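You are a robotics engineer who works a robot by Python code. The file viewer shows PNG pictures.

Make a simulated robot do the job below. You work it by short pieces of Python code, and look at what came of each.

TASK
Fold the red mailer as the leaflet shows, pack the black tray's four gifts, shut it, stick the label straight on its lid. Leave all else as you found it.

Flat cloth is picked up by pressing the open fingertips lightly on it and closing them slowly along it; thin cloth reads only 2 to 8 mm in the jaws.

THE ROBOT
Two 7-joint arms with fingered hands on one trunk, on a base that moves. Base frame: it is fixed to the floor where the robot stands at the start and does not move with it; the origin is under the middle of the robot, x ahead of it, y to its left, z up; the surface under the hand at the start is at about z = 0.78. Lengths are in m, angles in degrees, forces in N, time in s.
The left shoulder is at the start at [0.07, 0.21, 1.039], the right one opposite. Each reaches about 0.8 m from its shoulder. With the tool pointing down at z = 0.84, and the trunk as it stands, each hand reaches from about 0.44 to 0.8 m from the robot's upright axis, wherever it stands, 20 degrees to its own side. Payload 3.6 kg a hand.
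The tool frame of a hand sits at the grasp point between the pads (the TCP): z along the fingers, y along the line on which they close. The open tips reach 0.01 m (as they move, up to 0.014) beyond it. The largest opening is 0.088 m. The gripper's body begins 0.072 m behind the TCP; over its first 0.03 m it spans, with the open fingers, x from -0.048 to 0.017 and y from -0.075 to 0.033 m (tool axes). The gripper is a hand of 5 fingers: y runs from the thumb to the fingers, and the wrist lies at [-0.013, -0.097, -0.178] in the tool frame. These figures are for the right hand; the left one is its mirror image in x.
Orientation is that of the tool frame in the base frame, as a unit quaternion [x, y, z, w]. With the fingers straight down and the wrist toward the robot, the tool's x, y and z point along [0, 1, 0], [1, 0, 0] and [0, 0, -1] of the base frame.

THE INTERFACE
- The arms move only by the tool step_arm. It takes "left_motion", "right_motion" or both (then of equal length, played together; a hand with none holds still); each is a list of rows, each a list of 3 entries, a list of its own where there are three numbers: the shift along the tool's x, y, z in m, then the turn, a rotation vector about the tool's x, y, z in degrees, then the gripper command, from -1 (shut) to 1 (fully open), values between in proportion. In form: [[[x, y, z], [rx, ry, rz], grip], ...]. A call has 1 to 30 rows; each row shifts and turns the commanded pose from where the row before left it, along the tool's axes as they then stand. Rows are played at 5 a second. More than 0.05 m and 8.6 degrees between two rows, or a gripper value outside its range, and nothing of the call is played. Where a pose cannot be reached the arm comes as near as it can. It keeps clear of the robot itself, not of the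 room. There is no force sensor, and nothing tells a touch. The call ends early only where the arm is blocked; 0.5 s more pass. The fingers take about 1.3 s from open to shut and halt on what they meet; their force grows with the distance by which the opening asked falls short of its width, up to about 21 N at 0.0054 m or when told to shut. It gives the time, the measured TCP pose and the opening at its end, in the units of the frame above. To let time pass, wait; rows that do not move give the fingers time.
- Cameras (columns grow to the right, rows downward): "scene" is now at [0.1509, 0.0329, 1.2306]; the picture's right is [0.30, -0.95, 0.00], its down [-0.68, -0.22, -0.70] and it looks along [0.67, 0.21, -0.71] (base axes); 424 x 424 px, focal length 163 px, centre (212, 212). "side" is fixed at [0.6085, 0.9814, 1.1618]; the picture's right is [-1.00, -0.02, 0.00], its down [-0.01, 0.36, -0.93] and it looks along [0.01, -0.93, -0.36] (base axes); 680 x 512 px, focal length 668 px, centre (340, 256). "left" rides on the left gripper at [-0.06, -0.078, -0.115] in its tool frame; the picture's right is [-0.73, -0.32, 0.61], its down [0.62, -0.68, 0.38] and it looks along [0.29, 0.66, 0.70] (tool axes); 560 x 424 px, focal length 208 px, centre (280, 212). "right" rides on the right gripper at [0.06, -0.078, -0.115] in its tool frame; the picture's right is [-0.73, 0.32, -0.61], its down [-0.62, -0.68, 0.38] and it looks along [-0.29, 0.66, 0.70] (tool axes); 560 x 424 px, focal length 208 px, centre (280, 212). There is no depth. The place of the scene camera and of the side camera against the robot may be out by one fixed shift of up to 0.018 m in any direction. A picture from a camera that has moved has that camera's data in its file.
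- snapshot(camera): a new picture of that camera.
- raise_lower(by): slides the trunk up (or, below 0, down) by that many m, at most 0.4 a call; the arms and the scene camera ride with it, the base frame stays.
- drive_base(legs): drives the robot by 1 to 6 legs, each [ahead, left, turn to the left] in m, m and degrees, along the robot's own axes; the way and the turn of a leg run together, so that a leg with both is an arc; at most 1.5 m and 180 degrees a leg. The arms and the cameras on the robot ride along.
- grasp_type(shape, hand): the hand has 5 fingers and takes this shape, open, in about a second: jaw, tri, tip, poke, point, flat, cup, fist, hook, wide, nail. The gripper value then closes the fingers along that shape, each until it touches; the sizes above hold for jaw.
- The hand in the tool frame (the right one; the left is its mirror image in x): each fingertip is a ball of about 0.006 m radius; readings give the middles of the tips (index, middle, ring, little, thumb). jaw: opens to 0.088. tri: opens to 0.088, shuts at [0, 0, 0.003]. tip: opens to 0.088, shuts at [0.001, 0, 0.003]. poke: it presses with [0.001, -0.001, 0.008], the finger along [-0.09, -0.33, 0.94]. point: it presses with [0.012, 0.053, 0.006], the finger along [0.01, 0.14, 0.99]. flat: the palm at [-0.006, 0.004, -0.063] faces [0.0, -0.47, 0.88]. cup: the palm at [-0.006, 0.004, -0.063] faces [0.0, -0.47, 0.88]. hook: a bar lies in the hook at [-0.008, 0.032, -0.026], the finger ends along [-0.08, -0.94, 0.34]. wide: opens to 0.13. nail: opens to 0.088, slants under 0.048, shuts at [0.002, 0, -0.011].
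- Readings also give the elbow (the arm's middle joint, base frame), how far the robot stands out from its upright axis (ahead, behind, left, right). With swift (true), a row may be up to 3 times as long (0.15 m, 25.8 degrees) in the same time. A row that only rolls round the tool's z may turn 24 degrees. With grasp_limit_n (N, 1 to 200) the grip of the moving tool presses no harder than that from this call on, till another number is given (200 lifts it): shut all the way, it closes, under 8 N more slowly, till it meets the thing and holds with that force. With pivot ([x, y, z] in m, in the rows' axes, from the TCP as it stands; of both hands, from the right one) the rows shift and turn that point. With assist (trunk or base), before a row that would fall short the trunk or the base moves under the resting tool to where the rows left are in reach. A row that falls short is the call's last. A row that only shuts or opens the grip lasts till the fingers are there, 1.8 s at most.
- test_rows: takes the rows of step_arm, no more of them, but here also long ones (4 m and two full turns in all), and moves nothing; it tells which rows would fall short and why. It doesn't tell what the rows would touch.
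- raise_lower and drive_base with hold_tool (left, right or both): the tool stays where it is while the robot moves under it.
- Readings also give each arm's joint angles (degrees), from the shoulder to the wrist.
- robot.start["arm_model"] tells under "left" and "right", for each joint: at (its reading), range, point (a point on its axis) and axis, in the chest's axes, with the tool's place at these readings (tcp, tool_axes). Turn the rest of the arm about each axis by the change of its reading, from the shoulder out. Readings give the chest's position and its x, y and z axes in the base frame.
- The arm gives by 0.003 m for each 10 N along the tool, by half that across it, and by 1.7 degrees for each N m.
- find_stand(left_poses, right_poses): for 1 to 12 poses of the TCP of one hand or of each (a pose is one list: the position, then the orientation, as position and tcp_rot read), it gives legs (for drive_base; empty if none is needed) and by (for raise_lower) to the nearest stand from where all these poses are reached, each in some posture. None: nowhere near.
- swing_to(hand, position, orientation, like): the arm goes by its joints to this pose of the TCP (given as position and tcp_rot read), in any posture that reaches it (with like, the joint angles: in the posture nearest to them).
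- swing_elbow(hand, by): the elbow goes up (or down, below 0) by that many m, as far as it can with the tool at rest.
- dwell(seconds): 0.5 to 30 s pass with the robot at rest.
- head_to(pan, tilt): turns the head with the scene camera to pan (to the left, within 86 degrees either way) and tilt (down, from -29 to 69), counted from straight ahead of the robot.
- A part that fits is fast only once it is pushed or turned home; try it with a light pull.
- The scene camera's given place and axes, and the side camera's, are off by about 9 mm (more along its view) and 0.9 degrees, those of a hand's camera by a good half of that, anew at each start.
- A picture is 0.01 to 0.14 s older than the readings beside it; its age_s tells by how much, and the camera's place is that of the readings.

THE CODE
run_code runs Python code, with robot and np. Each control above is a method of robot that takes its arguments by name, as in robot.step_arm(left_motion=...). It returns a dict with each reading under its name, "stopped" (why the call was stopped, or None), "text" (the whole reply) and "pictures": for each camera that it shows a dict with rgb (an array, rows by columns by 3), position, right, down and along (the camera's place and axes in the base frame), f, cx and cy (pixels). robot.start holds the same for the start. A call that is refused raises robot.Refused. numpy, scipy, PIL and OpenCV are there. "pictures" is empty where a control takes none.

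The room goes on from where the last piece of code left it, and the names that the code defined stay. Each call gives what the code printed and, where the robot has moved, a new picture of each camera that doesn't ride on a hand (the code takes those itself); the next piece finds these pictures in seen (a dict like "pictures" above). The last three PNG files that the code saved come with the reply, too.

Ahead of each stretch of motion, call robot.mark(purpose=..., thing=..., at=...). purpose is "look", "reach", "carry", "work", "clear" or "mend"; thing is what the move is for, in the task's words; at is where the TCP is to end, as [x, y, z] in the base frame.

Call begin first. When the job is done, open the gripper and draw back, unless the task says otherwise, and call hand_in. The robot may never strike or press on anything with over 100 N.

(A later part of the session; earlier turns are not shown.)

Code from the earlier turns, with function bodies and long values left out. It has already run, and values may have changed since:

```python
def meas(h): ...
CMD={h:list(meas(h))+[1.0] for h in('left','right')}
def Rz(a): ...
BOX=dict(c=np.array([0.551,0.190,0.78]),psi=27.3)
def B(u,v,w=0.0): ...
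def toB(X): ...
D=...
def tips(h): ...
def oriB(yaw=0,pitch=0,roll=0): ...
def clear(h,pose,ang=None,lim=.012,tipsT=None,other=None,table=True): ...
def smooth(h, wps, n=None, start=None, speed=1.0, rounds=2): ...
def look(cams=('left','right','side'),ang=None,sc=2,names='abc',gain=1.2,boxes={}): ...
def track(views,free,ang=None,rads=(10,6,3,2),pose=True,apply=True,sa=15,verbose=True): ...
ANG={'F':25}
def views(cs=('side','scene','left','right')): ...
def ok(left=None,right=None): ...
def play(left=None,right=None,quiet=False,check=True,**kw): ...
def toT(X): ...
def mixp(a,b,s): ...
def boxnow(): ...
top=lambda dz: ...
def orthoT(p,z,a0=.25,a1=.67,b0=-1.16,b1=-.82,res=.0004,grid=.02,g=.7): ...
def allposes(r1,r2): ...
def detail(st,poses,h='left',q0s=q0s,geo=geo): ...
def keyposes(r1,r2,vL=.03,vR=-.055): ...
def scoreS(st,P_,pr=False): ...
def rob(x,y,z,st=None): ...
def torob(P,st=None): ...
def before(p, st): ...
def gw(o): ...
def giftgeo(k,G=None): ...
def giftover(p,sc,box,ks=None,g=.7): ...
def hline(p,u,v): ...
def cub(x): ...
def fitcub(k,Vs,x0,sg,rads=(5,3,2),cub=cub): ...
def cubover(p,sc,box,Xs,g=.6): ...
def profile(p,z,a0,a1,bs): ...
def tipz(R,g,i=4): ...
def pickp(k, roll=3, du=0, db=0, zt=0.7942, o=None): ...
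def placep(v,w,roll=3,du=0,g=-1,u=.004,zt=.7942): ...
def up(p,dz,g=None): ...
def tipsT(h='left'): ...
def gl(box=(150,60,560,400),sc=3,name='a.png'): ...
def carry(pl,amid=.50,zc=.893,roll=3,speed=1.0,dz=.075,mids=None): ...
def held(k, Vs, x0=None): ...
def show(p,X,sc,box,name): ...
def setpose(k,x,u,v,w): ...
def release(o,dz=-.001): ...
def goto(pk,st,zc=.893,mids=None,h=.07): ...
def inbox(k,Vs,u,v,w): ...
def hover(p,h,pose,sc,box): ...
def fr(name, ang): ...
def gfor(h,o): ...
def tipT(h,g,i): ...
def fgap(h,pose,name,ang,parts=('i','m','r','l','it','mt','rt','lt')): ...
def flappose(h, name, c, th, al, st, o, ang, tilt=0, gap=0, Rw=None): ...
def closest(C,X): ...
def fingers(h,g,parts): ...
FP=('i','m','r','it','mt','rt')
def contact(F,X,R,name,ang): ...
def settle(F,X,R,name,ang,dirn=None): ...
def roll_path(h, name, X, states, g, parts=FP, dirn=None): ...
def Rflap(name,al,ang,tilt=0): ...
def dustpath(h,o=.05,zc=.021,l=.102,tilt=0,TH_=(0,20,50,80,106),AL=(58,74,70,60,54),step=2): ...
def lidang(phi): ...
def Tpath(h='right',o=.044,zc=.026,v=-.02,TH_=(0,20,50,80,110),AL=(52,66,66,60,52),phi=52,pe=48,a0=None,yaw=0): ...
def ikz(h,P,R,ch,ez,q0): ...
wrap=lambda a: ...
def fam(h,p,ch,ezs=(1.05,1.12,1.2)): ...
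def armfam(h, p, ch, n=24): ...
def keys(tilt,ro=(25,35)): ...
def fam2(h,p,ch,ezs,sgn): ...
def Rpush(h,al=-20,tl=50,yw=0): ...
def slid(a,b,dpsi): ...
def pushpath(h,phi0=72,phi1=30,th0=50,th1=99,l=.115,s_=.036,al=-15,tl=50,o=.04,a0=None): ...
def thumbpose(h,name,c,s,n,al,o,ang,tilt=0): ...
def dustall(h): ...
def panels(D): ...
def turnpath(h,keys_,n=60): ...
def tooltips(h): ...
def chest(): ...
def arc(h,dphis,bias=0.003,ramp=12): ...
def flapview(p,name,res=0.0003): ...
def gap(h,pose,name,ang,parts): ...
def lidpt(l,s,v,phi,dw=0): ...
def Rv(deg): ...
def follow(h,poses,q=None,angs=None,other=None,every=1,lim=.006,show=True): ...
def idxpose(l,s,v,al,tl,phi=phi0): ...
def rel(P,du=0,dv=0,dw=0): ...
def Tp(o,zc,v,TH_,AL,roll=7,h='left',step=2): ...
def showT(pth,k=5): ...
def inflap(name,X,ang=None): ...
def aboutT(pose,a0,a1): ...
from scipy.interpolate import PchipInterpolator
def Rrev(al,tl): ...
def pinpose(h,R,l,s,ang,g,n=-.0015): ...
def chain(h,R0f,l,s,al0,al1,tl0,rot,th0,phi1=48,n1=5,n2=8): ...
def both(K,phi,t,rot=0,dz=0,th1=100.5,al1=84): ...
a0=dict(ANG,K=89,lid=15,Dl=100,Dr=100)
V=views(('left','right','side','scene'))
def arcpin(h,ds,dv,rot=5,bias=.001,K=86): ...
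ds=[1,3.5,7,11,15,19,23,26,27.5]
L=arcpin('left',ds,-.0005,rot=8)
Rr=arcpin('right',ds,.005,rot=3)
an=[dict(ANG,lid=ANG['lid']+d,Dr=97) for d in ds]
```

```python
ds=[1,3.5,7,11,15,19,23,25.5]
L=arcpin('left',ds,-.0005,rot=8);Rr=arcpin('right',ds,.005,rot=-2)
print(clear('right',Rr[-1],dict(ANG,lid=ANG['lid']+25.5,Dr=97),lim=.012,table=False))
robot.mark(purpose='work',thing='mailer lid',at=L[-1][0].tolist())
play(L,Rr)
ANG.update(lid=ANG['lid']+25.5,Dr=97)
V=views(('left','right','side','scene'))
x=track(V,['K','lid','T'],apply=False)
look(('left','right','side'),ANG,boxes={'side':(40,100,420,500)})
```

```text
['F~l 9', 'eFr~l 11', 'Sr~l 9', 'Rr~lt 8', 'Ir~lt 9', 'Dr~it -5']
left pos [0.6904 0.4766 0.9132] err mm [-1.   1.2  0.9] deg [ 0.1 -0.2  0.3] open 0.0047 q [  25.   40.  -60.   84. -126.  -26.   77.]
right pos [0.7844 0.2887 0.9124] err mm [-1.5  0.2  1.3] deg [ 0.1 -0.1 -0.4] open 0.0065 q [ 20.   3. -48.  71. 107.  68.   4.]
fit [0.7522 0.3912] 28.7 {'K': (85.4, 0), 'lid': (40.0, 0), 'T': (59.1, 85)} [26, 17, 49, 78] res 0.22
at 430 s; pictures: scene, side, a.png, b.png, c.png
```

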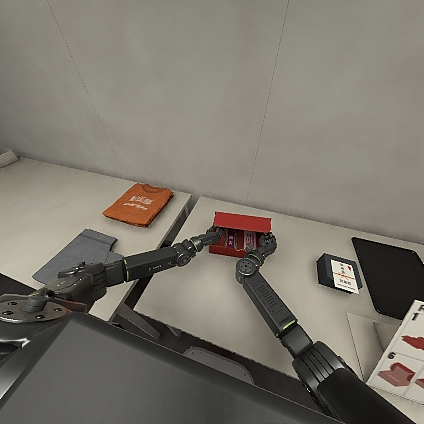

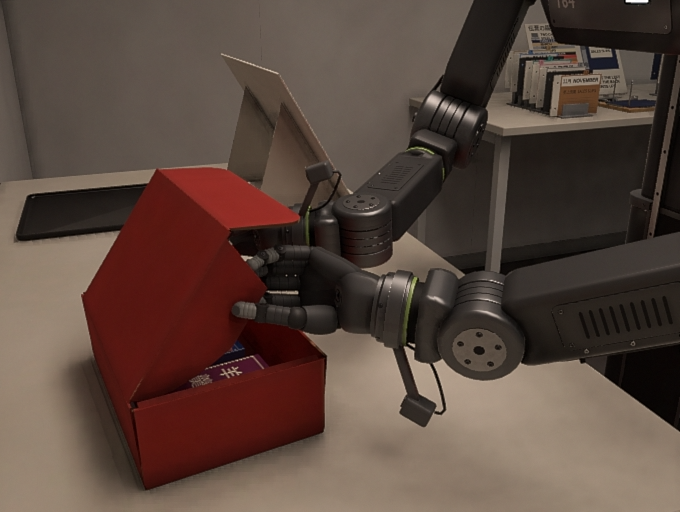

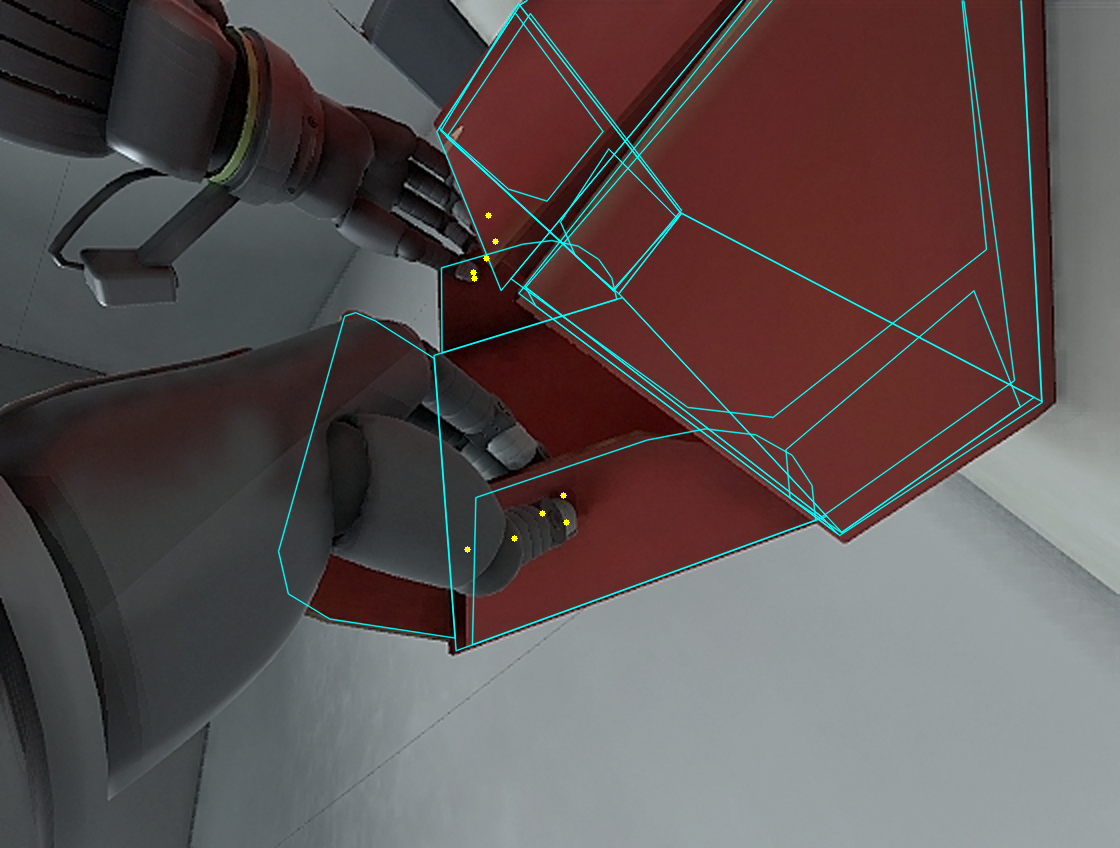

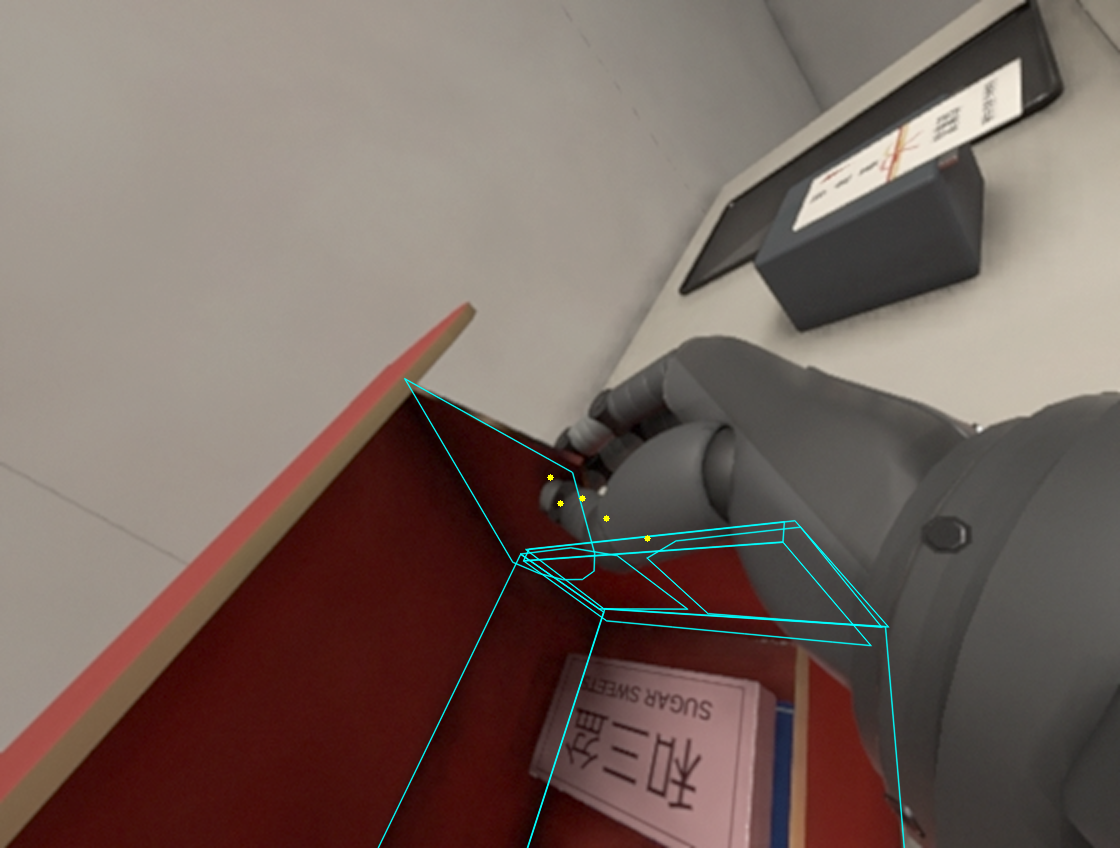

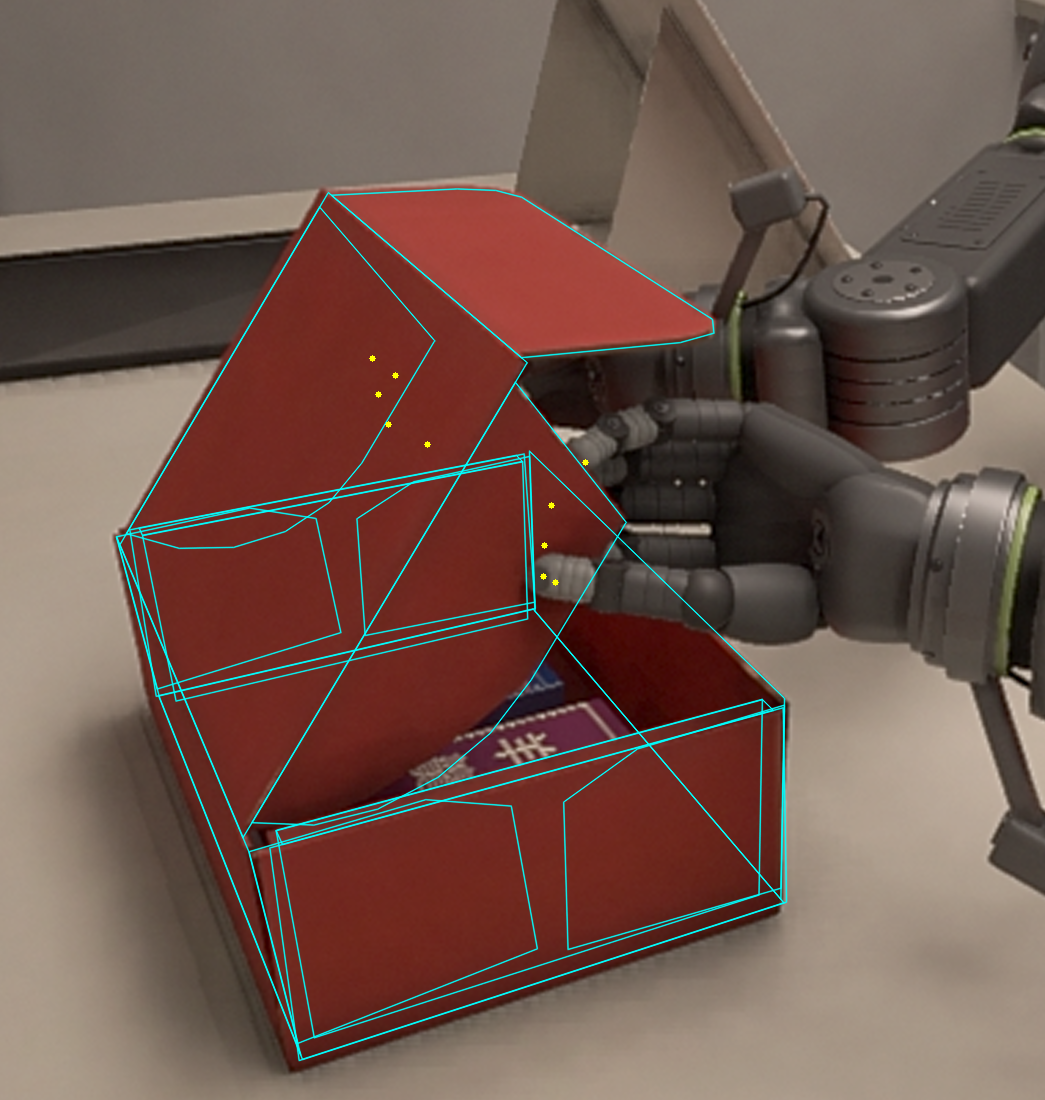

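```python
x=track(V,['K','lid','T'],rads=(4,3,2),apply=True)
vh=(B(0,1,0)-B(0,0,0));uh=(B(1,0,0)-B(0,0,0));ph=180-ANG['K']-ANG['lid'];print(ph,toT(BOX['c']))
def st_(phi,th=None,**k): return dict(ANG,lid=180-ANG['K']-phi,T=ANG['T'] if th is None else th,Dl=90,Dr=90,**k)
ds=[2.5,5,7.5,8.5]
def arc2(h,ds,vend,rot,yaw):
    o=arcpin(h,ds,0,rot=rot,bias=0,K=ANG['K']);out=[]
    for d,(P,R,g) in zip(ds,o):
        t=d/ds[-1];c=P+R@[0,0,.003];c=c+vh*(vend-toB(c)[1])*t**2;R=Rz(yaw*t)@R;out.append((c-R@[0,0,.003],R,g))
    return out
L=arc2('left',ds,.1125,2,0);Rr=arc2('right',ds,-.1125,-13,5)
an=[st_(ph-d) for d in ds]
qL=follow('left',L,None,an,other=Rr,every=3,lim=.008);qR=follow('right',Rr,None,an,every=3,lim=.01)
phi1=ph-ds[-1];gT=gfor('right',.05);RC=oriB(8,35)
def tstates(keys,n):
    K=np.array(keys,float);f=PchipInterpolator(np.arange(len(K)),K);return [(st_(*f(t)),RC) for t in np.linspace(0,len(K)-1,n)]
sts=tstates([(phi1,63),(phi1-2,80),(39,98),(33,108),(26,109),(20,109)],41)
P,s0,n0,_=fr('T',sts[0][0]);X=P(-.02)+s0*.047-n0*.011-RC@tipT('right',gT,4)
CP=roll_path('right','T',X,sts,gT,parts=('th','tht'))
for p in CP[::5]:
    P,s0,n0,_=fr('T',p[1]);tip=toB(P(0)+s0*D['tl'])
    print(round(180-ANG['K']-p[1]['lid'],1),round(p[1]['T'],1),toB(p[0][0]).round(3),p[2],'s %.3f'%((p[3]-P(0))@s0),'tip',tip[[0,2]].round(3),'fingers-lid %.1f'%(1000*gap('right',p[0],'lid',p[1],FP)),'thumb-F %.1f'%(1000*gap('right',p[0],'F',p[1],('th','tht'))))
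e=Rr[-1];g3=gfor('right',.03);c0=CP[0][0]
wR=[(e[0],e[1],g3)]+smooth('right',[(e[0]-e[1][:,2]*.055+np.array([0,0,.002]),e[1],g3),(B(-.145,-.075,.185),mixp(e,c0,.55)[1],gT),(rel(c0[0],-.03,-.01,.03),RC,gT),(rel(c0[0],0,0,.012),RC,gT)],start=(e[0],e[1],g3))
qR=follow('right',wR+[c0],qR,an[-1],other=L[-1],every=2,lim=.012);follow('right',[p[0] for p in CP[::10]],qR);print(len(wR))
```

```text
fit [0.7522 0.3912] 28.7 {'K': (85.4, 0), 'lid': (40.0, 0), 'T': (59.1, 85)} [26, 17, 49, 78] res 0.22
54.540707912589625 [ 0.414 -0.303]
0 [-0.015  0.104  0.124] [  25   40  -62   83 -127  -28   78]  {'table': [0.037, 0.075]} ['Dl~th -8']
3 [-0.02   0.113  0.114] [  25   40  -63   80 -129  -32   79]  {'table': [0.024, 0.06]} ['Dl~tht -5']
0 [-0.022 -0.107  0.123] [ 15  -1 -37  73 103  59  -4]  {} ['eFr~lt 8', 'Sr~l 7', 'Rr~lt 5', 'Ir~lt 6', 'Dr~it -7']
3 [-0.026 -0.113  0.112] [ 13   1 -36  80 116  57 -20]  {} ['eFr~lt -1', 'Sr~lt -2', 'Rr~lt -4', 'Ir~lt 1', 'Dr~it -5']
46.0 63.0 [-0.048 -0.017  0.206] tht s 0.047 tip [-0.092  0.17 ] fingers-lid 21.9 thumb-F 101.6
45.1 73.5 [-0.047 -0.017  0.196] tht s 0.046 tip [-0.088  0.155] fingers-lid 13.4 thumb-F 91.1
43.1 84.7 [-0.045 -0.017  0.183] tht s 0.044 tip [-0.083  0.138] fingers-lid 7.4 thumb-F 78.8
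39.7 96.2 [-0.044 -0.017  0.168] tht s 0.042 tip [-0.075  0.119] fingers-lid 6.3 thumb-F 64.3
36.1 104.4 [-0.043 -0.017  0.155] tht s 0.041 tip [-0.069  0.105] fingers-lid 6.3 thumb-F 52.7
32.2 108.2 [-0.044 -0.017  0.144] tht s 0.040 tip [-0.066  0.092] fingers-lid 5.8 thumb-F 41.6
27.7 108.9 [-0.047 -0.017  0.132] tht s 0.039 tip [-0.066  0.08 ] fingers-lid 4.4 thumb-F 29.6
23.6 109.0 [-0.049 -0.017  0.121] tht s 0.039 tip [-0.066  0.069] fingers-lid 2.8 thumb-F 18.8
20.0 109.0 [-0.05  -0.017  0.111] tht s 0.038 tip [-0.065  0.06 ] fingers-lid 1.1 thumb-F 9.8
0 [-0.026 -0.113  0.112] [ 13   1 -36  80 116  57 -20]  {} ['eFr~lt 8', 'Sr~lt 5', 'Rr~lt 5', 'Dr~it 9']
2 [-0.085 -0.115  0.137] [  2   5 -34  99 116  56 -34]  {} []
4 [-0.107 -0.102  0.154] [  0  11 -38 107 119  56 -49]  {} []
6 [-0.126 -0.088  0.17 ] [  0  16 -42 115 124  56 -65]  {} []
8 [-0.132 -0.073  0.187] [  3  19 -44 120 132  56 -84]  {} []
10 [-0.119 -0.056  0.205] [   8   19  -44  121  144   56 -106]  {} []
12 [-0.094 -0.038  0.223] [  15   15  -42  119  157   58 -130]  {} []
14 [-0.048 -0.017  0.218] [  20    6  -39  108  164   55 -147]  {} ['T~tht 9']
15 [-0.048 -0.017  0.206] [  21    9  -41  106  163   54 -143]  {} ['T~tht -2']
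0 [-0.048 -0.017  0.206] [  21    9  -42  106  163   54 -142]  {} 
1 [-0.045 -0.017  0.183] [  23   13  -47  103  161   51 -134]  {} 
2 [-0.043 -0.017  0.155] [  25   15  -51   99  157   48 -126]  {} 
3 [-0.047 -0.017  0.132] [  25   16  -54   96  153   46 -121]  {} 
4 [-0.05  -0.017  0.111] [  23   15  -55   93  150   44 -117]  {} 
15
at 430 s; pictures: none, as the robot has not moved
```

```python
ds=[1.5,3,4]
L=arc2('left',ds,.1125,1,0);Rr=arc2('right',ds,-.1125,-7,4);an=[st_(ph-d) for d in ds];phi1=ph-ds[-1]
qL=follow('left',L,None,an,other=Rr,every=3,lim=.008);qR0=follow('right',Rr,None,an,every=3,lim=.012)
def closing(yaw,p_,o,v=-.02,show=True):
    global RC,gT
    gT=gfor('right',o);RC=oriB(yaw,p_)
    sts=tstates([(phi1,63),(phi1-4,80),(40,98),(33,108),(26,109),(20,109)],41)
    P,s0,n0,_=fr('T',sts[0][0]);X=P(v)+s0*.047-n0*.011-RC@tipT('right',gT,4)
    CP=roll_path('right','T',X,sts,gT,parts=('th','tht'))
    if show: print(yaw,p_,o,'fingers-lid',[round(1000*float(gap('right',p[0],'lid',p[1],FP+('l','lt'))),1) for p in CP[::5]],'thumb-F %.1f'%(1000*gap('right',CP[-1][0],'F',CP[-1][1],('th','tht'))))
    return CP
for yaw,p_,o in((-12,30,.056),(-18,30,.06)):
    CP=closing(yaw,p_,o);e=Rr[-1];c0=CP[0][0]
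    wR=[(e[0],e[1],g3)]+smooth('right',[(e[0]-e[1][:,2]*.055+np.array([0,0,.004]),e[1],g3),(B(-.14,-.08,.19),mixp(e,c0,.55)[1],gT),(rel(c0[0],-.03,-.01,.03),RC,gT),(rel(c0[0],0,0,.012),RC,gT)],start=(e[0],e[1],g3))
    qR=follow('right',wR+[c0],qR0,an[-1],other=L[-1],every=3,lim=.012);follow('right',[p[0] for p in CP[::20]],qR);print(len(wR))
```

```text
0 [-0.014  0.104  0.126] [  25   40  -62   83 -127  -27   78]  {'table': [0.039, 0.077]} ['Dl~th -9']
2 [-0.016  0.113  0.122] [  25   41  -62   82 -128  -29   79]  {'table': [0.034, 0.071]} ['Dl~tht -5']
0 [-0.021 -0.107  0.125] [ 15  -1 -37  73 102  59  -2]  {} ['F~l 11', 'eFr~lt 9', 'Sr~l 8', 'Rr~lt 6', 'Ir~lt 7', 'Dr~it -7']
2 [-0.023 -0.113  0.121] [ 14   1 -37  77 109  57 -10]  {} ['eFr~lt 6', 'Sr~lt 4', 'Rr~lt 3', 'Ir~lt 6', 'Dr~it -5']
-12 30 0.056 fingers-lid [24.7, 16.1, 10.4, 9.2, 8.9, 8.2, 6.5, 4.4, 2.2] thumb-F 10.3
0 [-0.023 -0.113  0.121] [ 14   1 -37  77 109  57 -10]  {} ['eFr~lt 11', 'Sr~lt 8', 'Rr~lt 8', 'Dr~it 9']
3 [-0.097 -0.109  0.153] [  0   6 -35 103 113  56 -39]  {} []
6 [-0.124 -0.088  0.179] [ -4   6 -35 115 122  56 -76]  {} []
9 [-0.114 -0.065  0.21 ] [   0   -2  -34  119  133   60 -115]  {} []
12 [-0.066 -0.038  0.241] [  14  -10  -33  110  142   70 -146]  {} []
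14 [-0.035 -0.026  0.218] [  20   -9  -34  100  143   67 -141]  {} ['T~tht -2']
0 [-0.035 -0.026  0.218] [  20   -9  -34  100  143   67 -141]  {} 
1 [-0.038 -0.026  0.156] [  18   -4  -39   93  140   62 -130]  {} 
2 [-0.046 -0.026  0.111] [  17   -1  -43   88  137   59 -121]  {} 
14
-18 30 0.06 fingers-lid [26.7, 18.2, 11.7, 10.3, 10.1, 9.6, 8.2, 6.4, 4.3] thumb-F 10.3
0 [-0.023 -0.113  0.121] [ 14   1 -37  77 109  57 -10]  {} ['eFr~lt 11', 'Sr~lt 8', 'Rr~lt 8', 'Dr~it 9']
3 [-0.096 -0.109  0.152] [ -1   4 -34 103 113  56 -40]  {} []
6 [-0.124 -0.088  0.179] [ -5   2 -34 115 120  56 -77]  {} []
9 [-0.114 -0.066  0.21 ] [   0   -5  -34  118  129   63 -113]  {} []
12 [-0.065 -0.041  0.242] [  15  -12  -33  108  135   72 -142]  {} []
14 [-0.034 -0.03   0.219] [  20  -11  -35   97  137   71 -136]  {} ['T~tht -2']
0 [-0.034 -0.03   0.219] [  20  -11  -35   97  137   71 -136]  {} 
1 [-0.037 -0.03   0.157] [  18   -7  -38   91  134   65 -126]  {} 
2 [-0.045 -0.03   0.112] [  17   -4  -41   86  132   62 -118]  {} 
14
at 430 s; pictures: none, as the robot has not moved
```

```python
CP=closing(-5,29,.054,v=-.03);e=Rr[-1];c0=CP[0][0]
wR=smooth('right',[(e[0]-e[1][:,2]*.055+np.array([0,0,.004]),e[1],g3),(B(-.14,-.085,.19),mixp(e,c0,.55)[1],gT),(rel(c0[0],-.03,-.01,.028),RC,gT),(rel(c0[0],0,0,.014),RC,gT)],start=(e[0],e[1],g3))
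rel_=[(e[0],e[1],gfor('right',.022))]
qR=follow('right',wR,qR0,an[-1],other=L[-1],every=4,lim=.012)
print(ok(L+[L[-1]]*(len(wR)+1),Rr+rel_+wR))
robot.mark(purpose='work',thing='mailer lid',at=L[-1][0].tolist())
play(L,Rr)
robot.mark(purpose='reach',thing='tuck flap',at=wR[-1][0].tolist())
play(None,rel_+wR)
ANG.update(st_(phi1))
V=views(('left','right','side','scene'))
x=track(V,['K','lid','T'],apply=False)
look(('left','right','side'),ANG,boxes={'side':(40,60,420,500)})
```

```text
-5 29 0.054 fingers-lid [23.0, 14.8, 10.8, 9.2, 8.4, 7.2, 5.2, 2.9, 0.7] thumb-F 10.2
0 [-0.059 -0.119  0.131] [  6   3 -35  88 108  56 -15]  {} []
4 [-0.113 -0.1    0.167] [ -1  11 -38 111 120  56 -56]  {} []
8 [-0.121 -0.076  0.202] [  -1    5  -33  121  138   56 -108]  {} []
12 [-0.066 -0.044  0.239] [  15   -5  -31  113  153   68 -151]  {} []
13 [-0.035 -0.032  0.231] [  20   -6  -32  104  154   66 -150]  {} ['T~tht 12']
OK
left pos [0.6829 0.4826 0.9073] err mm [-0.8  0.3  2. ] deg [ 0.2 -0.2 -0.1] open 0.004 q [  25.   41.  -62.   83. -128.  -29.   78.]
right pos [0.7852 0.2825 0.9058] err mm [-1.   1.5  1.7] deg [ 0.2 -0.4 -0. ] open 0.0064 q [ 18.   6. -46.  78. 115.  63.  -7.]
right pos [0.7363 0.3468 1.0148] err mm [-1.1  0.7  0.6] deg [-0.2 -0.   0. ] open 0.0525 q [  30.    6.  -45.  105.  160.   74. -134.]
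fit [0.7529 0.3919] 28.9 {'K': (86.3, 0), 'lid': (42.6, 0), 'T': (60.2, 78)} [32, 60, 38, 42] res 0.29
at 436 s; pictures: scene, side, a.png, b.png, c.png
```

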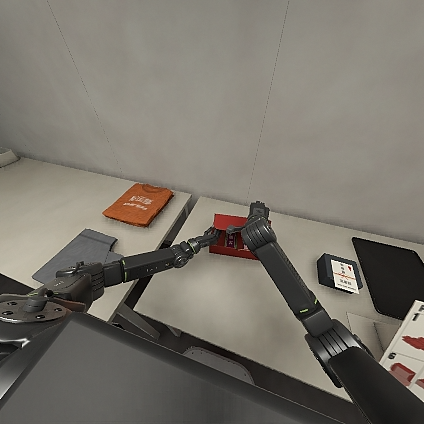

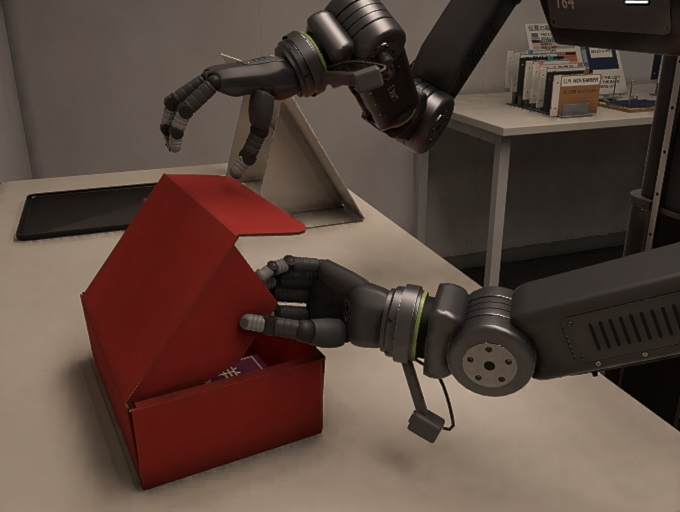

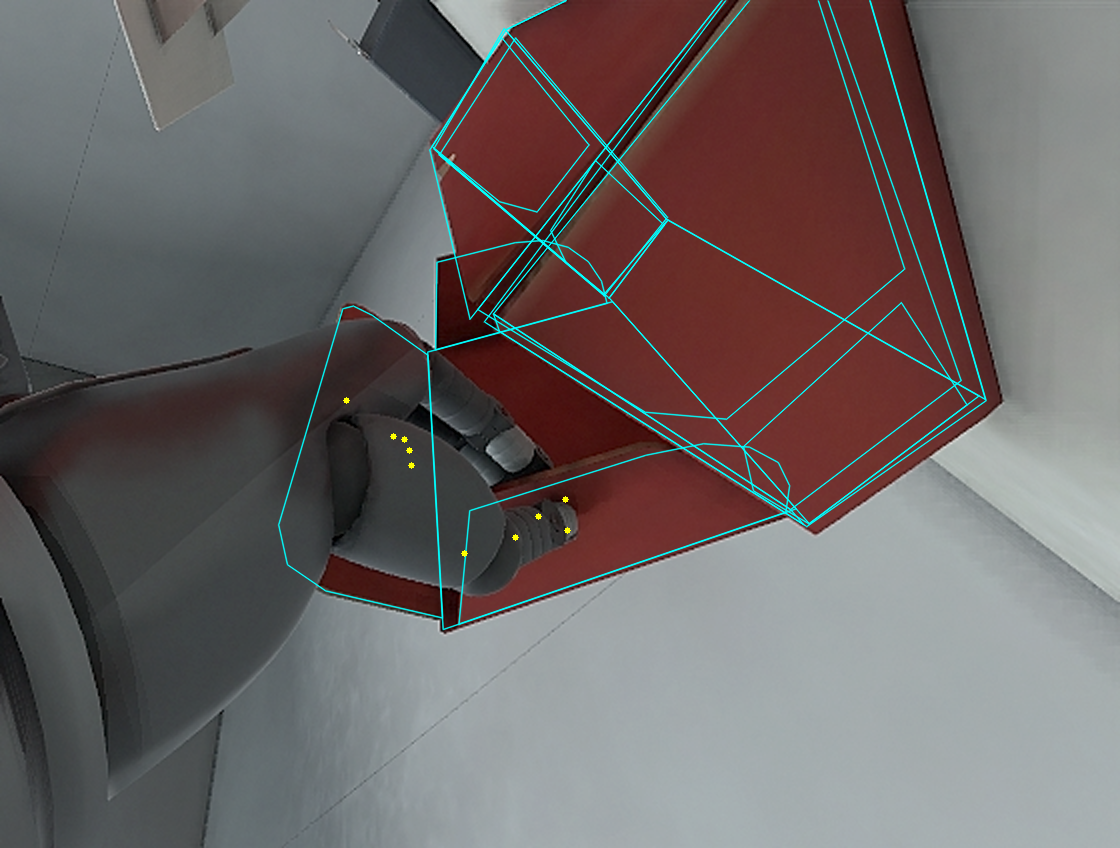

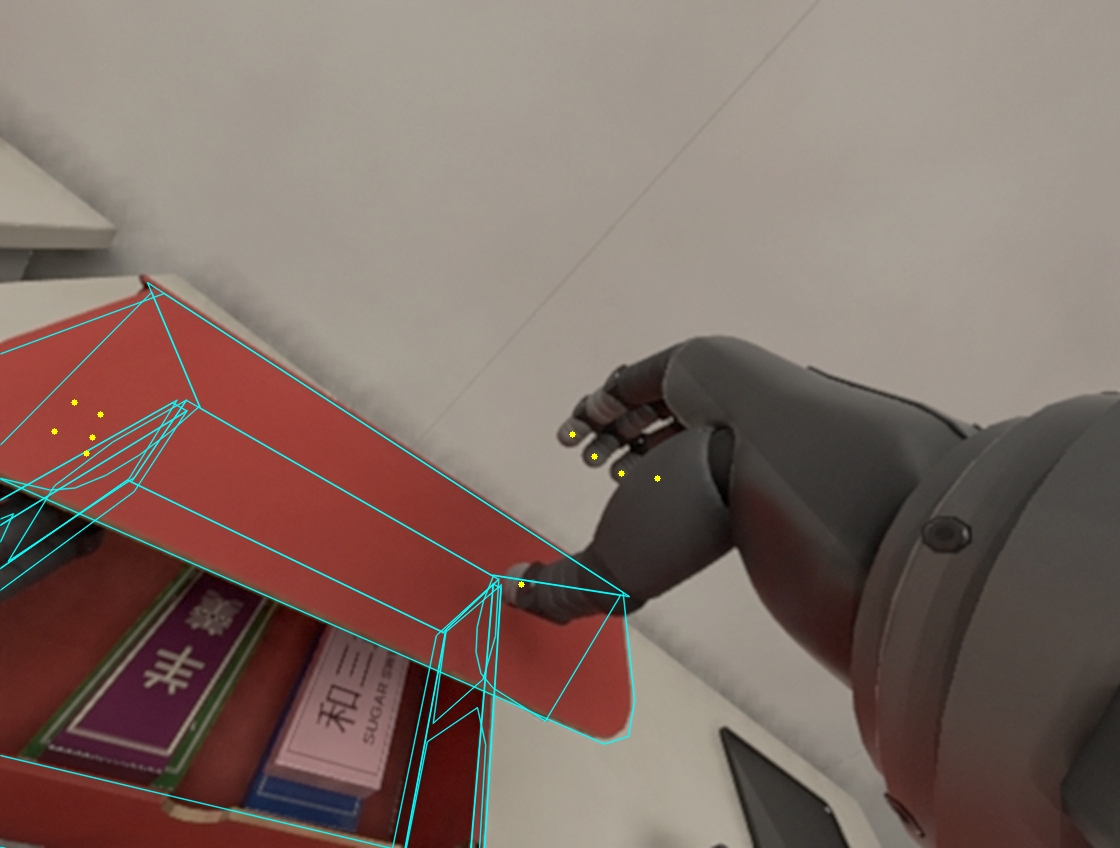

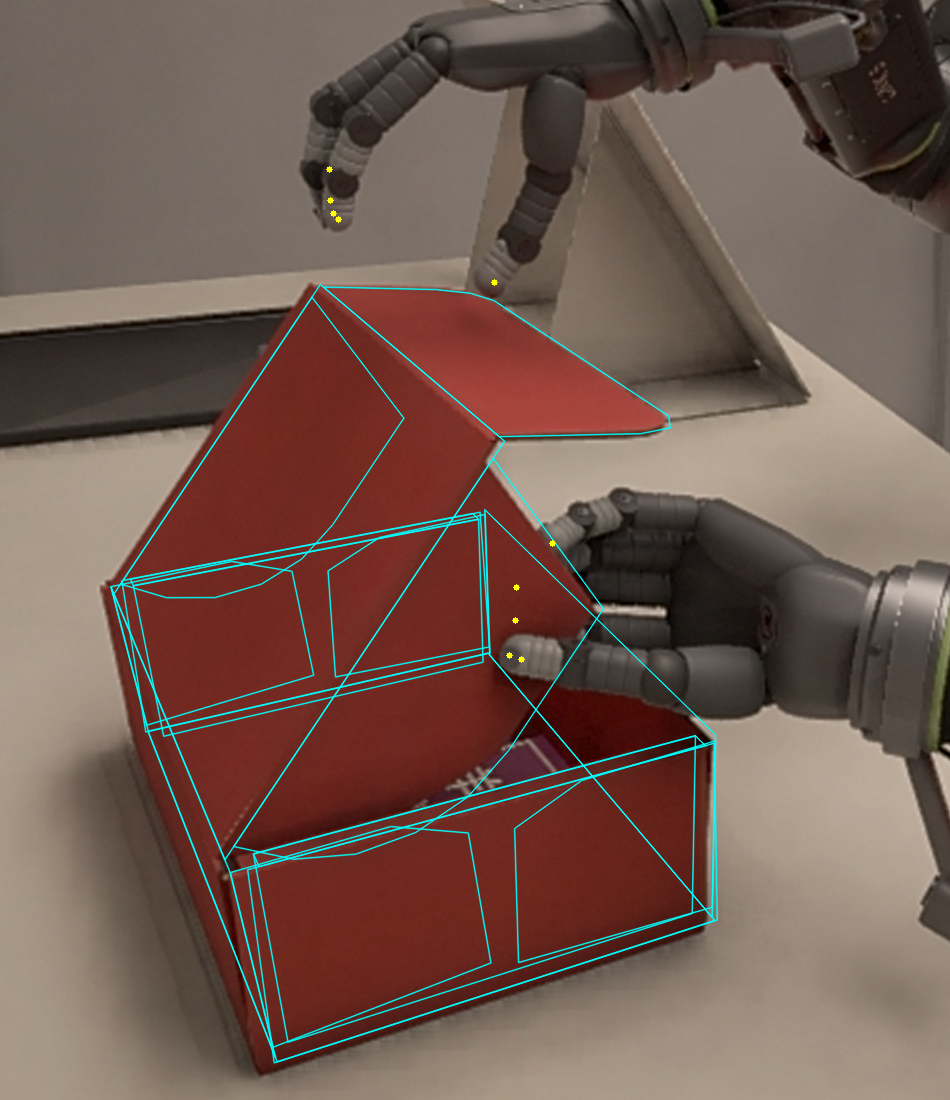

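```python
x=track(V,['K','lid','T'],rads=(4,3,2),apply=True)
vh=(B(0,1,0)-B(0,0,0));uh=(B(1,0,0)-B(0,0,0));ph=180-ANG['K']-ANG['lid'];phi1=ph-.5
CP=closing(-5,29,.054,v=-.03);c0=CP[0][0];print(toB(CMD['right'][0]).round(4),toB(c0[0]).round(4),tooltips('right').round(4)[[0,4]],tipT('right',gT,4))
gS=gfor('left',.003);RB=oriB(-12,14,-26);itL=np.array([-.005,.0075,.003]);thL=np.array([0,-.008,.003])
PB=B(-.03,.1265,.0795+.007)-RB@thL;BR=(PB,RB,gS)
print('tips',np.array([toB(PB+RB@t) for t in(itL,[.009,.0075,.003],[.023,.0075,0],thL)]).round(4))
e=tuple(CMD['left']);g2=gfor('left',.024)
wL=[(e[0],e[1],g2)]+smooth('left',[(e[0]-e[1][:,2]*.045+vh*.004,e[1],g2),(B(-.075,.16,.135),mixp(e,BR,.45)[1],g2),(rel(PB,-.004,.012,.022),RB,gS),(rel(PB,0,0,.006),RB,gS)],start=(e[0],e[1],g2))
q=follow('left',wL+[BR],None,CP[0][1],other=c0,every=2,lim=.01)
for p in CP[::8]: print(clear('left',BR,p[1],lim=.006,other=p[0],table=False))
print(ok(wL+[BR]))
```

```text
fit [0.7529 0.3919] 28.9 {'K': (86.3, 0), 'lid': (42.6, 0), 'T': (60.2, 78)} [32, 60, 38, 42] res 0.29
-5 29 0.054 fingers-lid [23.0, 14.8, 10.8, 9.2, 8.4, 7.2, 5.2, 2.9, 0.7] thumb-F 9.7
[-0.0358 -0.0326  0.2307] [-0.0357 -0.0325  0.2168] [[ 0.0042  0.0336  0.003 ]
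 [ 0.0001 -0.0338  0.0017]] [ 0.         -0.0335      0.00177273]
tips [[-0.0159  0.1206  0.0921]
 [-0.0133  0.1329  0.0859]
 [-0.0111  0.1466  0.0824]
 [-0.03    0.1265  0.0865]]
0 [-0.017  0.113  0.122] [  25   41  -62   82 -128  -29   79]  {'table': [0.034, 0.071]} ['Dl~tht 6']
2 [-0.062  0.128  0.12 ] [  15   45  -56   94 -117  -28   73]  {'table': [0.035, 0.077]} ['Dl~mt 6']
4 [-0.067  0.138  0.124] [   8   44  -48  100 -101  -23   69]  {} ['Dl~mt 9']
6 [-0.071  0.148  0.129] [  6  46 -44 106 -77 -22  60]  {} []
8 [-0.07   0.154  0.131] [  9  49 -47 110 -54 -26  56]  {} []
10 [-0.065  0.155  0.13 ] [ 14  51 -49 111 -36 -30  57]  {} []
12 [-0.056  0.152  0.126] [ 19  51 -51 110 -19 -32  60]  {} []
14 [-0.046  0.147  0.122] [ 24  51 -52 107  -3 -32  63]  {} []
16 [-0.035  0.142  0.116] [ 29  50 -54 103  13 -31  65]  {} []
18 [-0.023  0.127  0.097] [ 33  46 -57  94  25 -29  66]  {} ['Sl~mt 9', 'Rl~tht 9', 'Dl~it -3']
19 [-0.023  0.127  0.091] [ 32  46 -57  94  25 -28  66]  {} ['eFl~tht 6', 'Sl~tht 4', 'Rl~tht 3', 'Il~tht 8', 'Dl~it -2']
['Sl~tht 4', 'Rl~tht 3', 'Dl~it -2']
['Sl~tht 4', 'Rl~tht 3', 'Dl~it -3']
['Sl~tht 4', 'Rl~tht 3', 'Dl~it -3']
['Sl~tht 4', 'Rl~tht 3', 'Dl~it -3']
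['Sl~tht 4', 'Rl~tht 3', 'Dl~it -3']
['lid~i 3', 'Sl~tht 4', 'Rl~tht 3', 'Dl~it -3']
OK
at 436 s; pictures: scene, side
```

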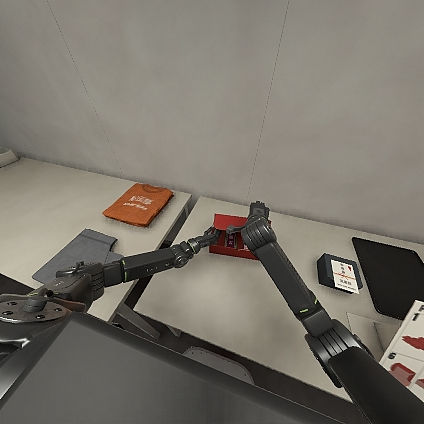

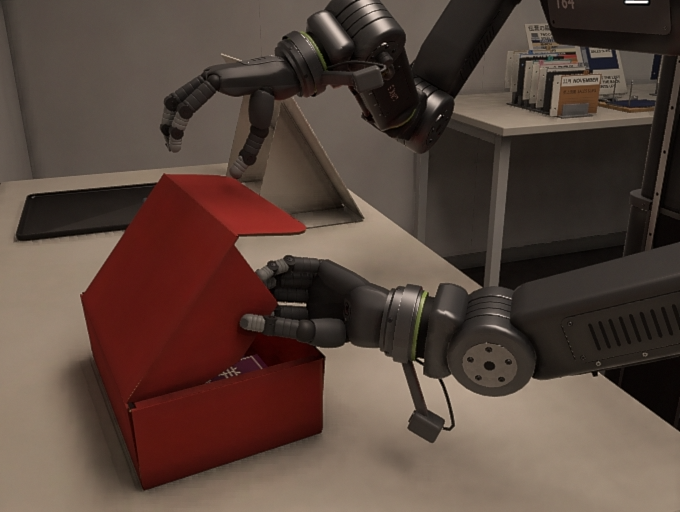

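```python
RB=oriB(2,14,-26);PB=B(-.03,.1245,.0865)-RB@thL;BR=(PB,RB,gS)
print('tips',np.array([toB(PB+RB@t) for t in(itL,[.009,.0075,.003],[.023,.0075,0],thL)]).round(4))
wL=[(e[0],e[1],g2)]+smooth('left',[(e[0]-e[1][:,2]*.047+vh*.002,e[1],g2),(B(-.078,.16,.135),mixp(e,BR,.45)[1],g2),(rel(PB,-.004,.014,.022),RB,gS),(rel(PB,0,.001,.005),RB,gS)],start=(e[0],e[1],g2))
robot.mark(purpose='reach',thing='tuck flap',at=c0[0].tolist())
play(None,[mixp(tuple(CMD['right']),c0,.6),(rel(c0[0],0,0,-.002),c0[1],c0[2])])
robot.mark(purpose='reach',thing='left wall of the mailer',at=PB.tolist())
play(wL)
ANG.update(CP[0][1])
V=views(('left','right','side','scene'))
x=track(V,['K','lid','T'],apply=False)
look(('left','right','side'),ANG,boxes={'side':(40,60,420,500)})
```

```text
tips [[-0.0149  0.1222  0.0921]
 [-0.0153  0.1348  0.0859]
 [-0.0165  0.1486  0.0824]
 [-0.03    0.1245  0.0865]]
right pos [0.7374 0.3468 0.9988] err mm [0.  0.6 0.5] deg [0.  0.2 0. ] open 0.053 q [  29.    7.  -45.  104.  159.   71. -133.]
left pos [0.671  0.4937 0.8782] err mm [ 0.1  1.  -1.2] deg [-0.2  0.1  0.1] open 0.0045 q [ 16.  32. -32. 100.   9. -45.  65.]
fit [0.752  0.3938] 28.7 {'K': (86.7, 0), 'lid': (40.6, 0), 'T': (67.8, 79)} [6, 33, 33, 54] res 0.32
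at 443 s; pictures: scene, side, a.png, b.png, c.png
```

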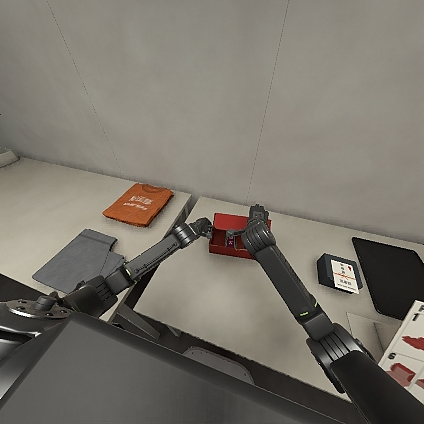

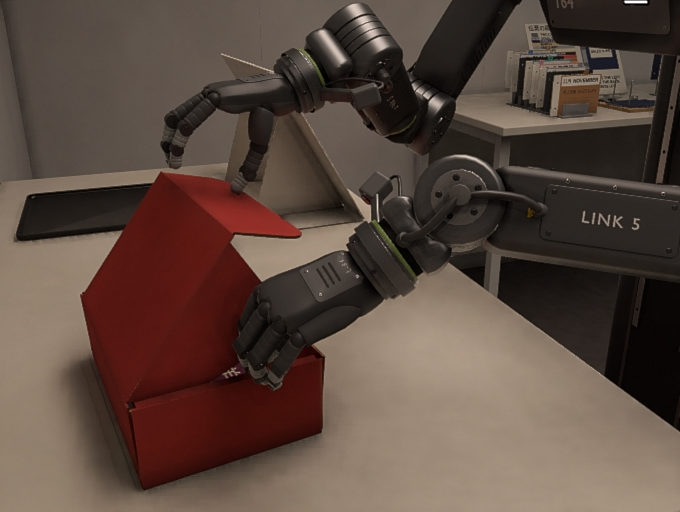

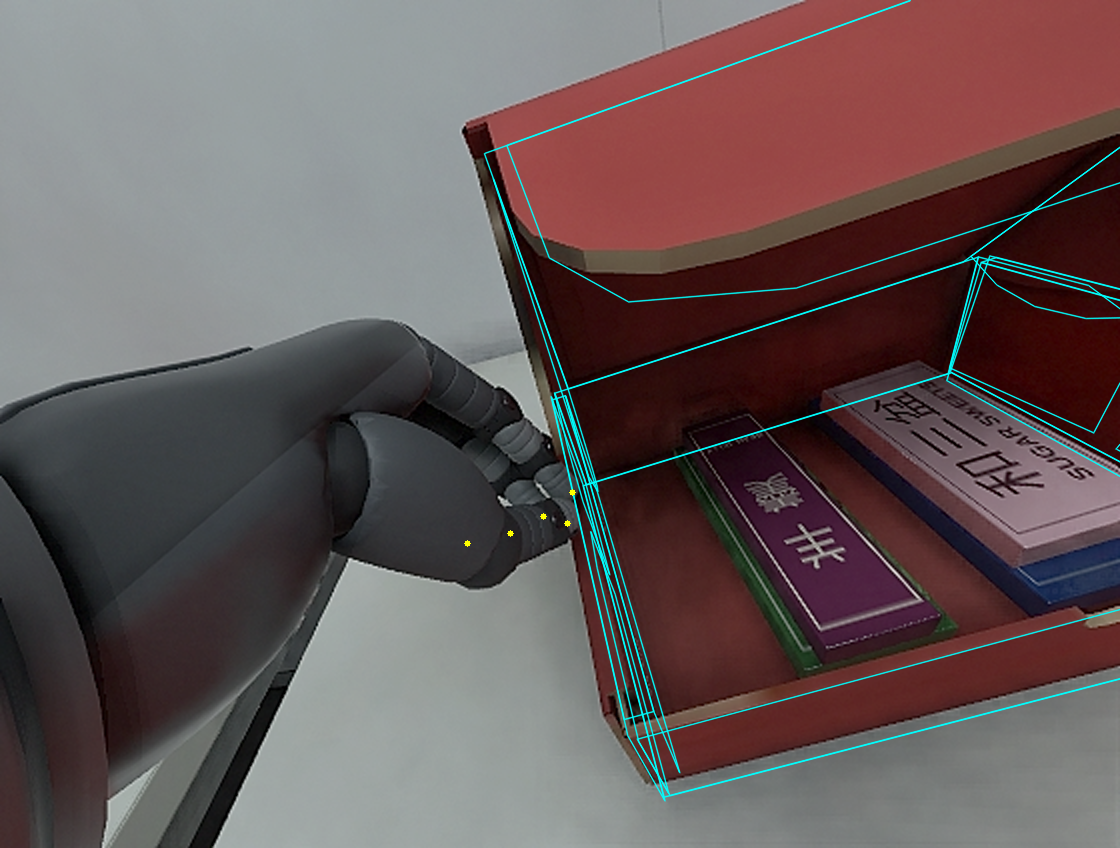

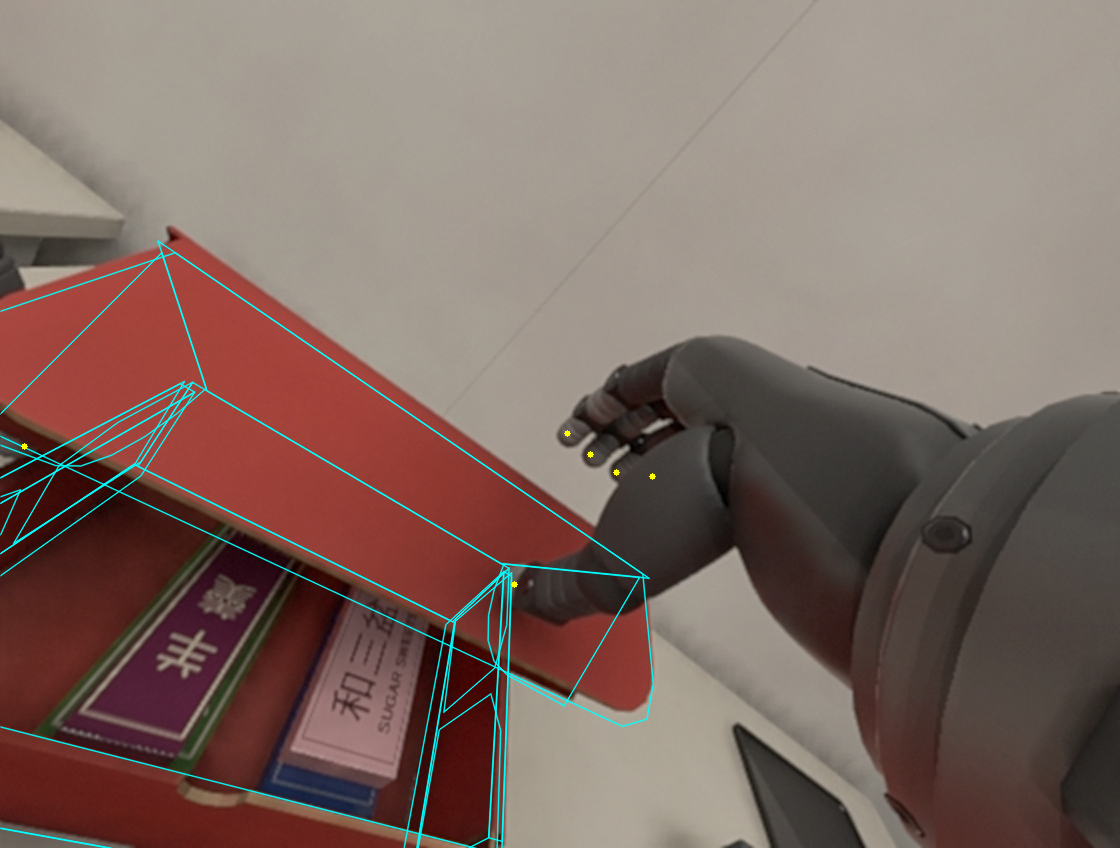

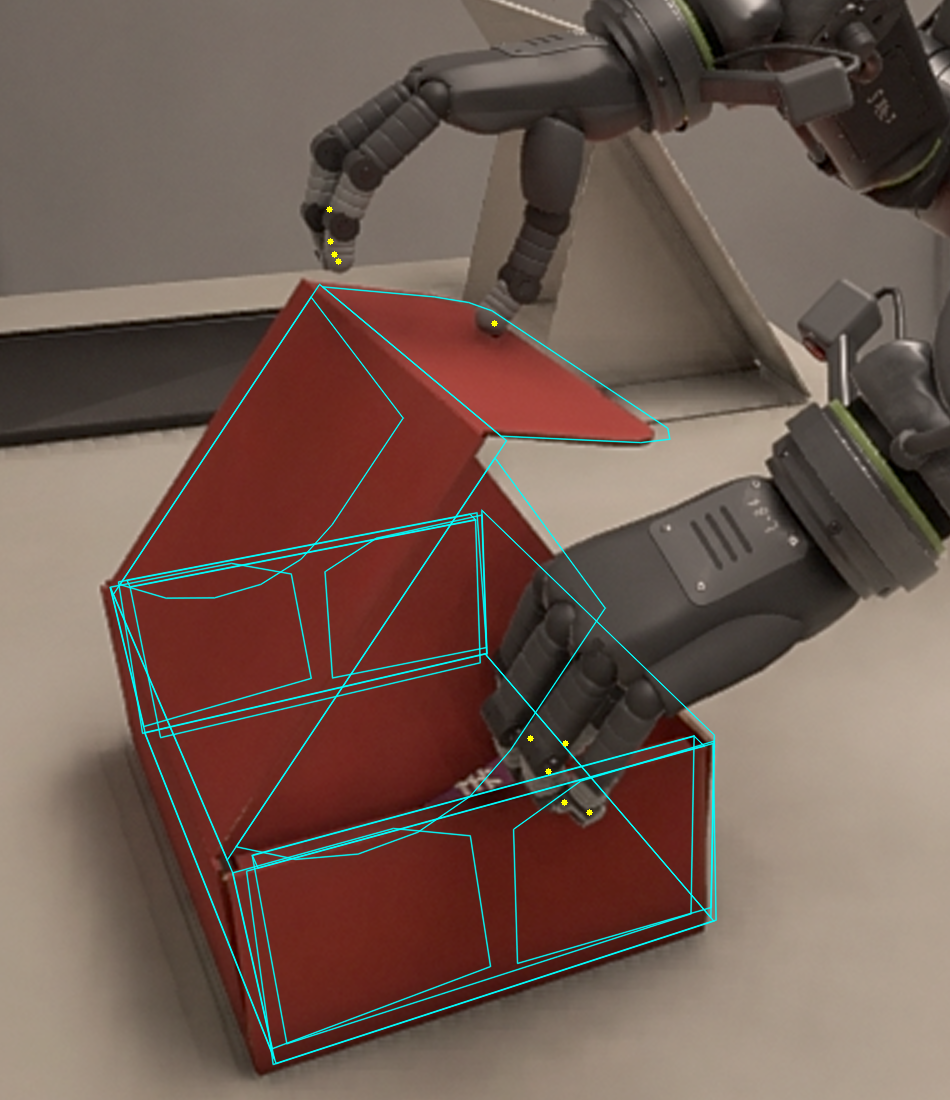

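```python
x=track(V,['K','lid','T'],rads=(8,5,3,2),apply=True)
vh=(B(0,1,0)-B(0,0,0));uh=(B(1,0,0)-B(0,0,0));ph=180-ANG['K']-ANG['lid']
print(np.array([toB(t) for t in tips('left')]).round(4));print(inflap('T',tips('right')).round(4)[4])
RC=CMD['right'][1];gT=CMD['right'][2]
sts=tstates([(ph,ANG['T']),(47,83),(40,99),(33,109),(26,110),(20,110)],41)
CP=roll_path('right','T',np.array(CMD['right'][0]),sts,gT,parts=('th','tht'));off=CMD['right'][0]-CP[0][0][0];print('off',off.round(4))
for p in CP[::5]:
    P,s0,n0,_=fr('T',p[1]);tip=toB(P(0)+s0*D['tl'])
    print(round(180-ANG['K']-p[1]['lid'],1),round(p[1]['T'],1),toB(p[0][0]).round(3),'s %.3f'%((p[3]-P(0))@s0),'tip',tip[[0,2]].round(3),'fingers-lid %.1f'%(1000*gap('right',p[0],'lid',p[1],FP)),'thumb-F %.1f'%(1000*gap('right',p[0],'F',p[1],('th','tht'))))
cl=CMD['left'];tb=toB(tips('left')[4]);PB=cl[0]+vh*(.124-tb[1])+np.array([0,0,.081-tb[2]]);print((PB-cl[0]).round(4))
```

```text
fit [0.752  0.3938] 28.7 {'K': (86.7, 0), 'lid': (40.6, 0), 'T': (67.8, 79)} [6, 33, 33, 55] res 0.32
[[-0.0151  0.1214  0.0958]
 [-0.0161  0.1346  0.0898]
 [-0.0159  0.1488  0.0858]
 [-0.0183  0.1643  0.0897]
 [-0.0258  0.1258  0.0933]]
[-0.0318  0.0523 -0.0072]
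off [ 0.0005  0.0003 -0.0022]
52.7 67.8 [-0.036 -0.035  0.217] s 0.052 tip [-0.08   0.185] fingers-lid 18.6 thumb-F 115.1
49.3 77.2 [-0.04  -0.035  0.2  ] s 0.050 tip [-0.081  0.164] fingers-lid 9.0 thumb-F 97.8
45.3 87.1 [-0.042 -0.035  0.182] s 0.049 tip [-0.08   0.143] fingers-lid 5.2 thumb-F 80.0
40.9 97.3 [-0.042 -0.035  0.165] s 0.047 tip [-0.075  0.122] fingers-lid 4.0 thumb-F 62.6
36.5 105.3 [-0.041 -0.035  0.15 ] s 0.045 tip [-0.069  0.105] fingers-lid 3.4 thumb-F 48.4
32.1 109.2 [-0.042 -0.035  0.137] s 0.044 tip [-0.066  0.092] fingers-lid 2.3 thumb-F 36.3
27.7 109.9 [-0.045 -0.035  0.125] s 0.044 tip [-0.066  0.08 ] fingers-lid 0.3 thumb-F 24.4
23.6 110.0 [-0.046 -0.035  0.115] s 0.043 tip [-0.066  0.069] fingers-lid -2.0 thumb-F 14.0
20.0 110.0 [-0.047 -0.035  0.105] s 0.043 tip [-0.066  0.06 ] fingers-lid -4.2 thumb-F 5.5
[ 0.0009 -0.0016 -0.0123]
at 443 s; pictures: none, as the robot has not moved
```

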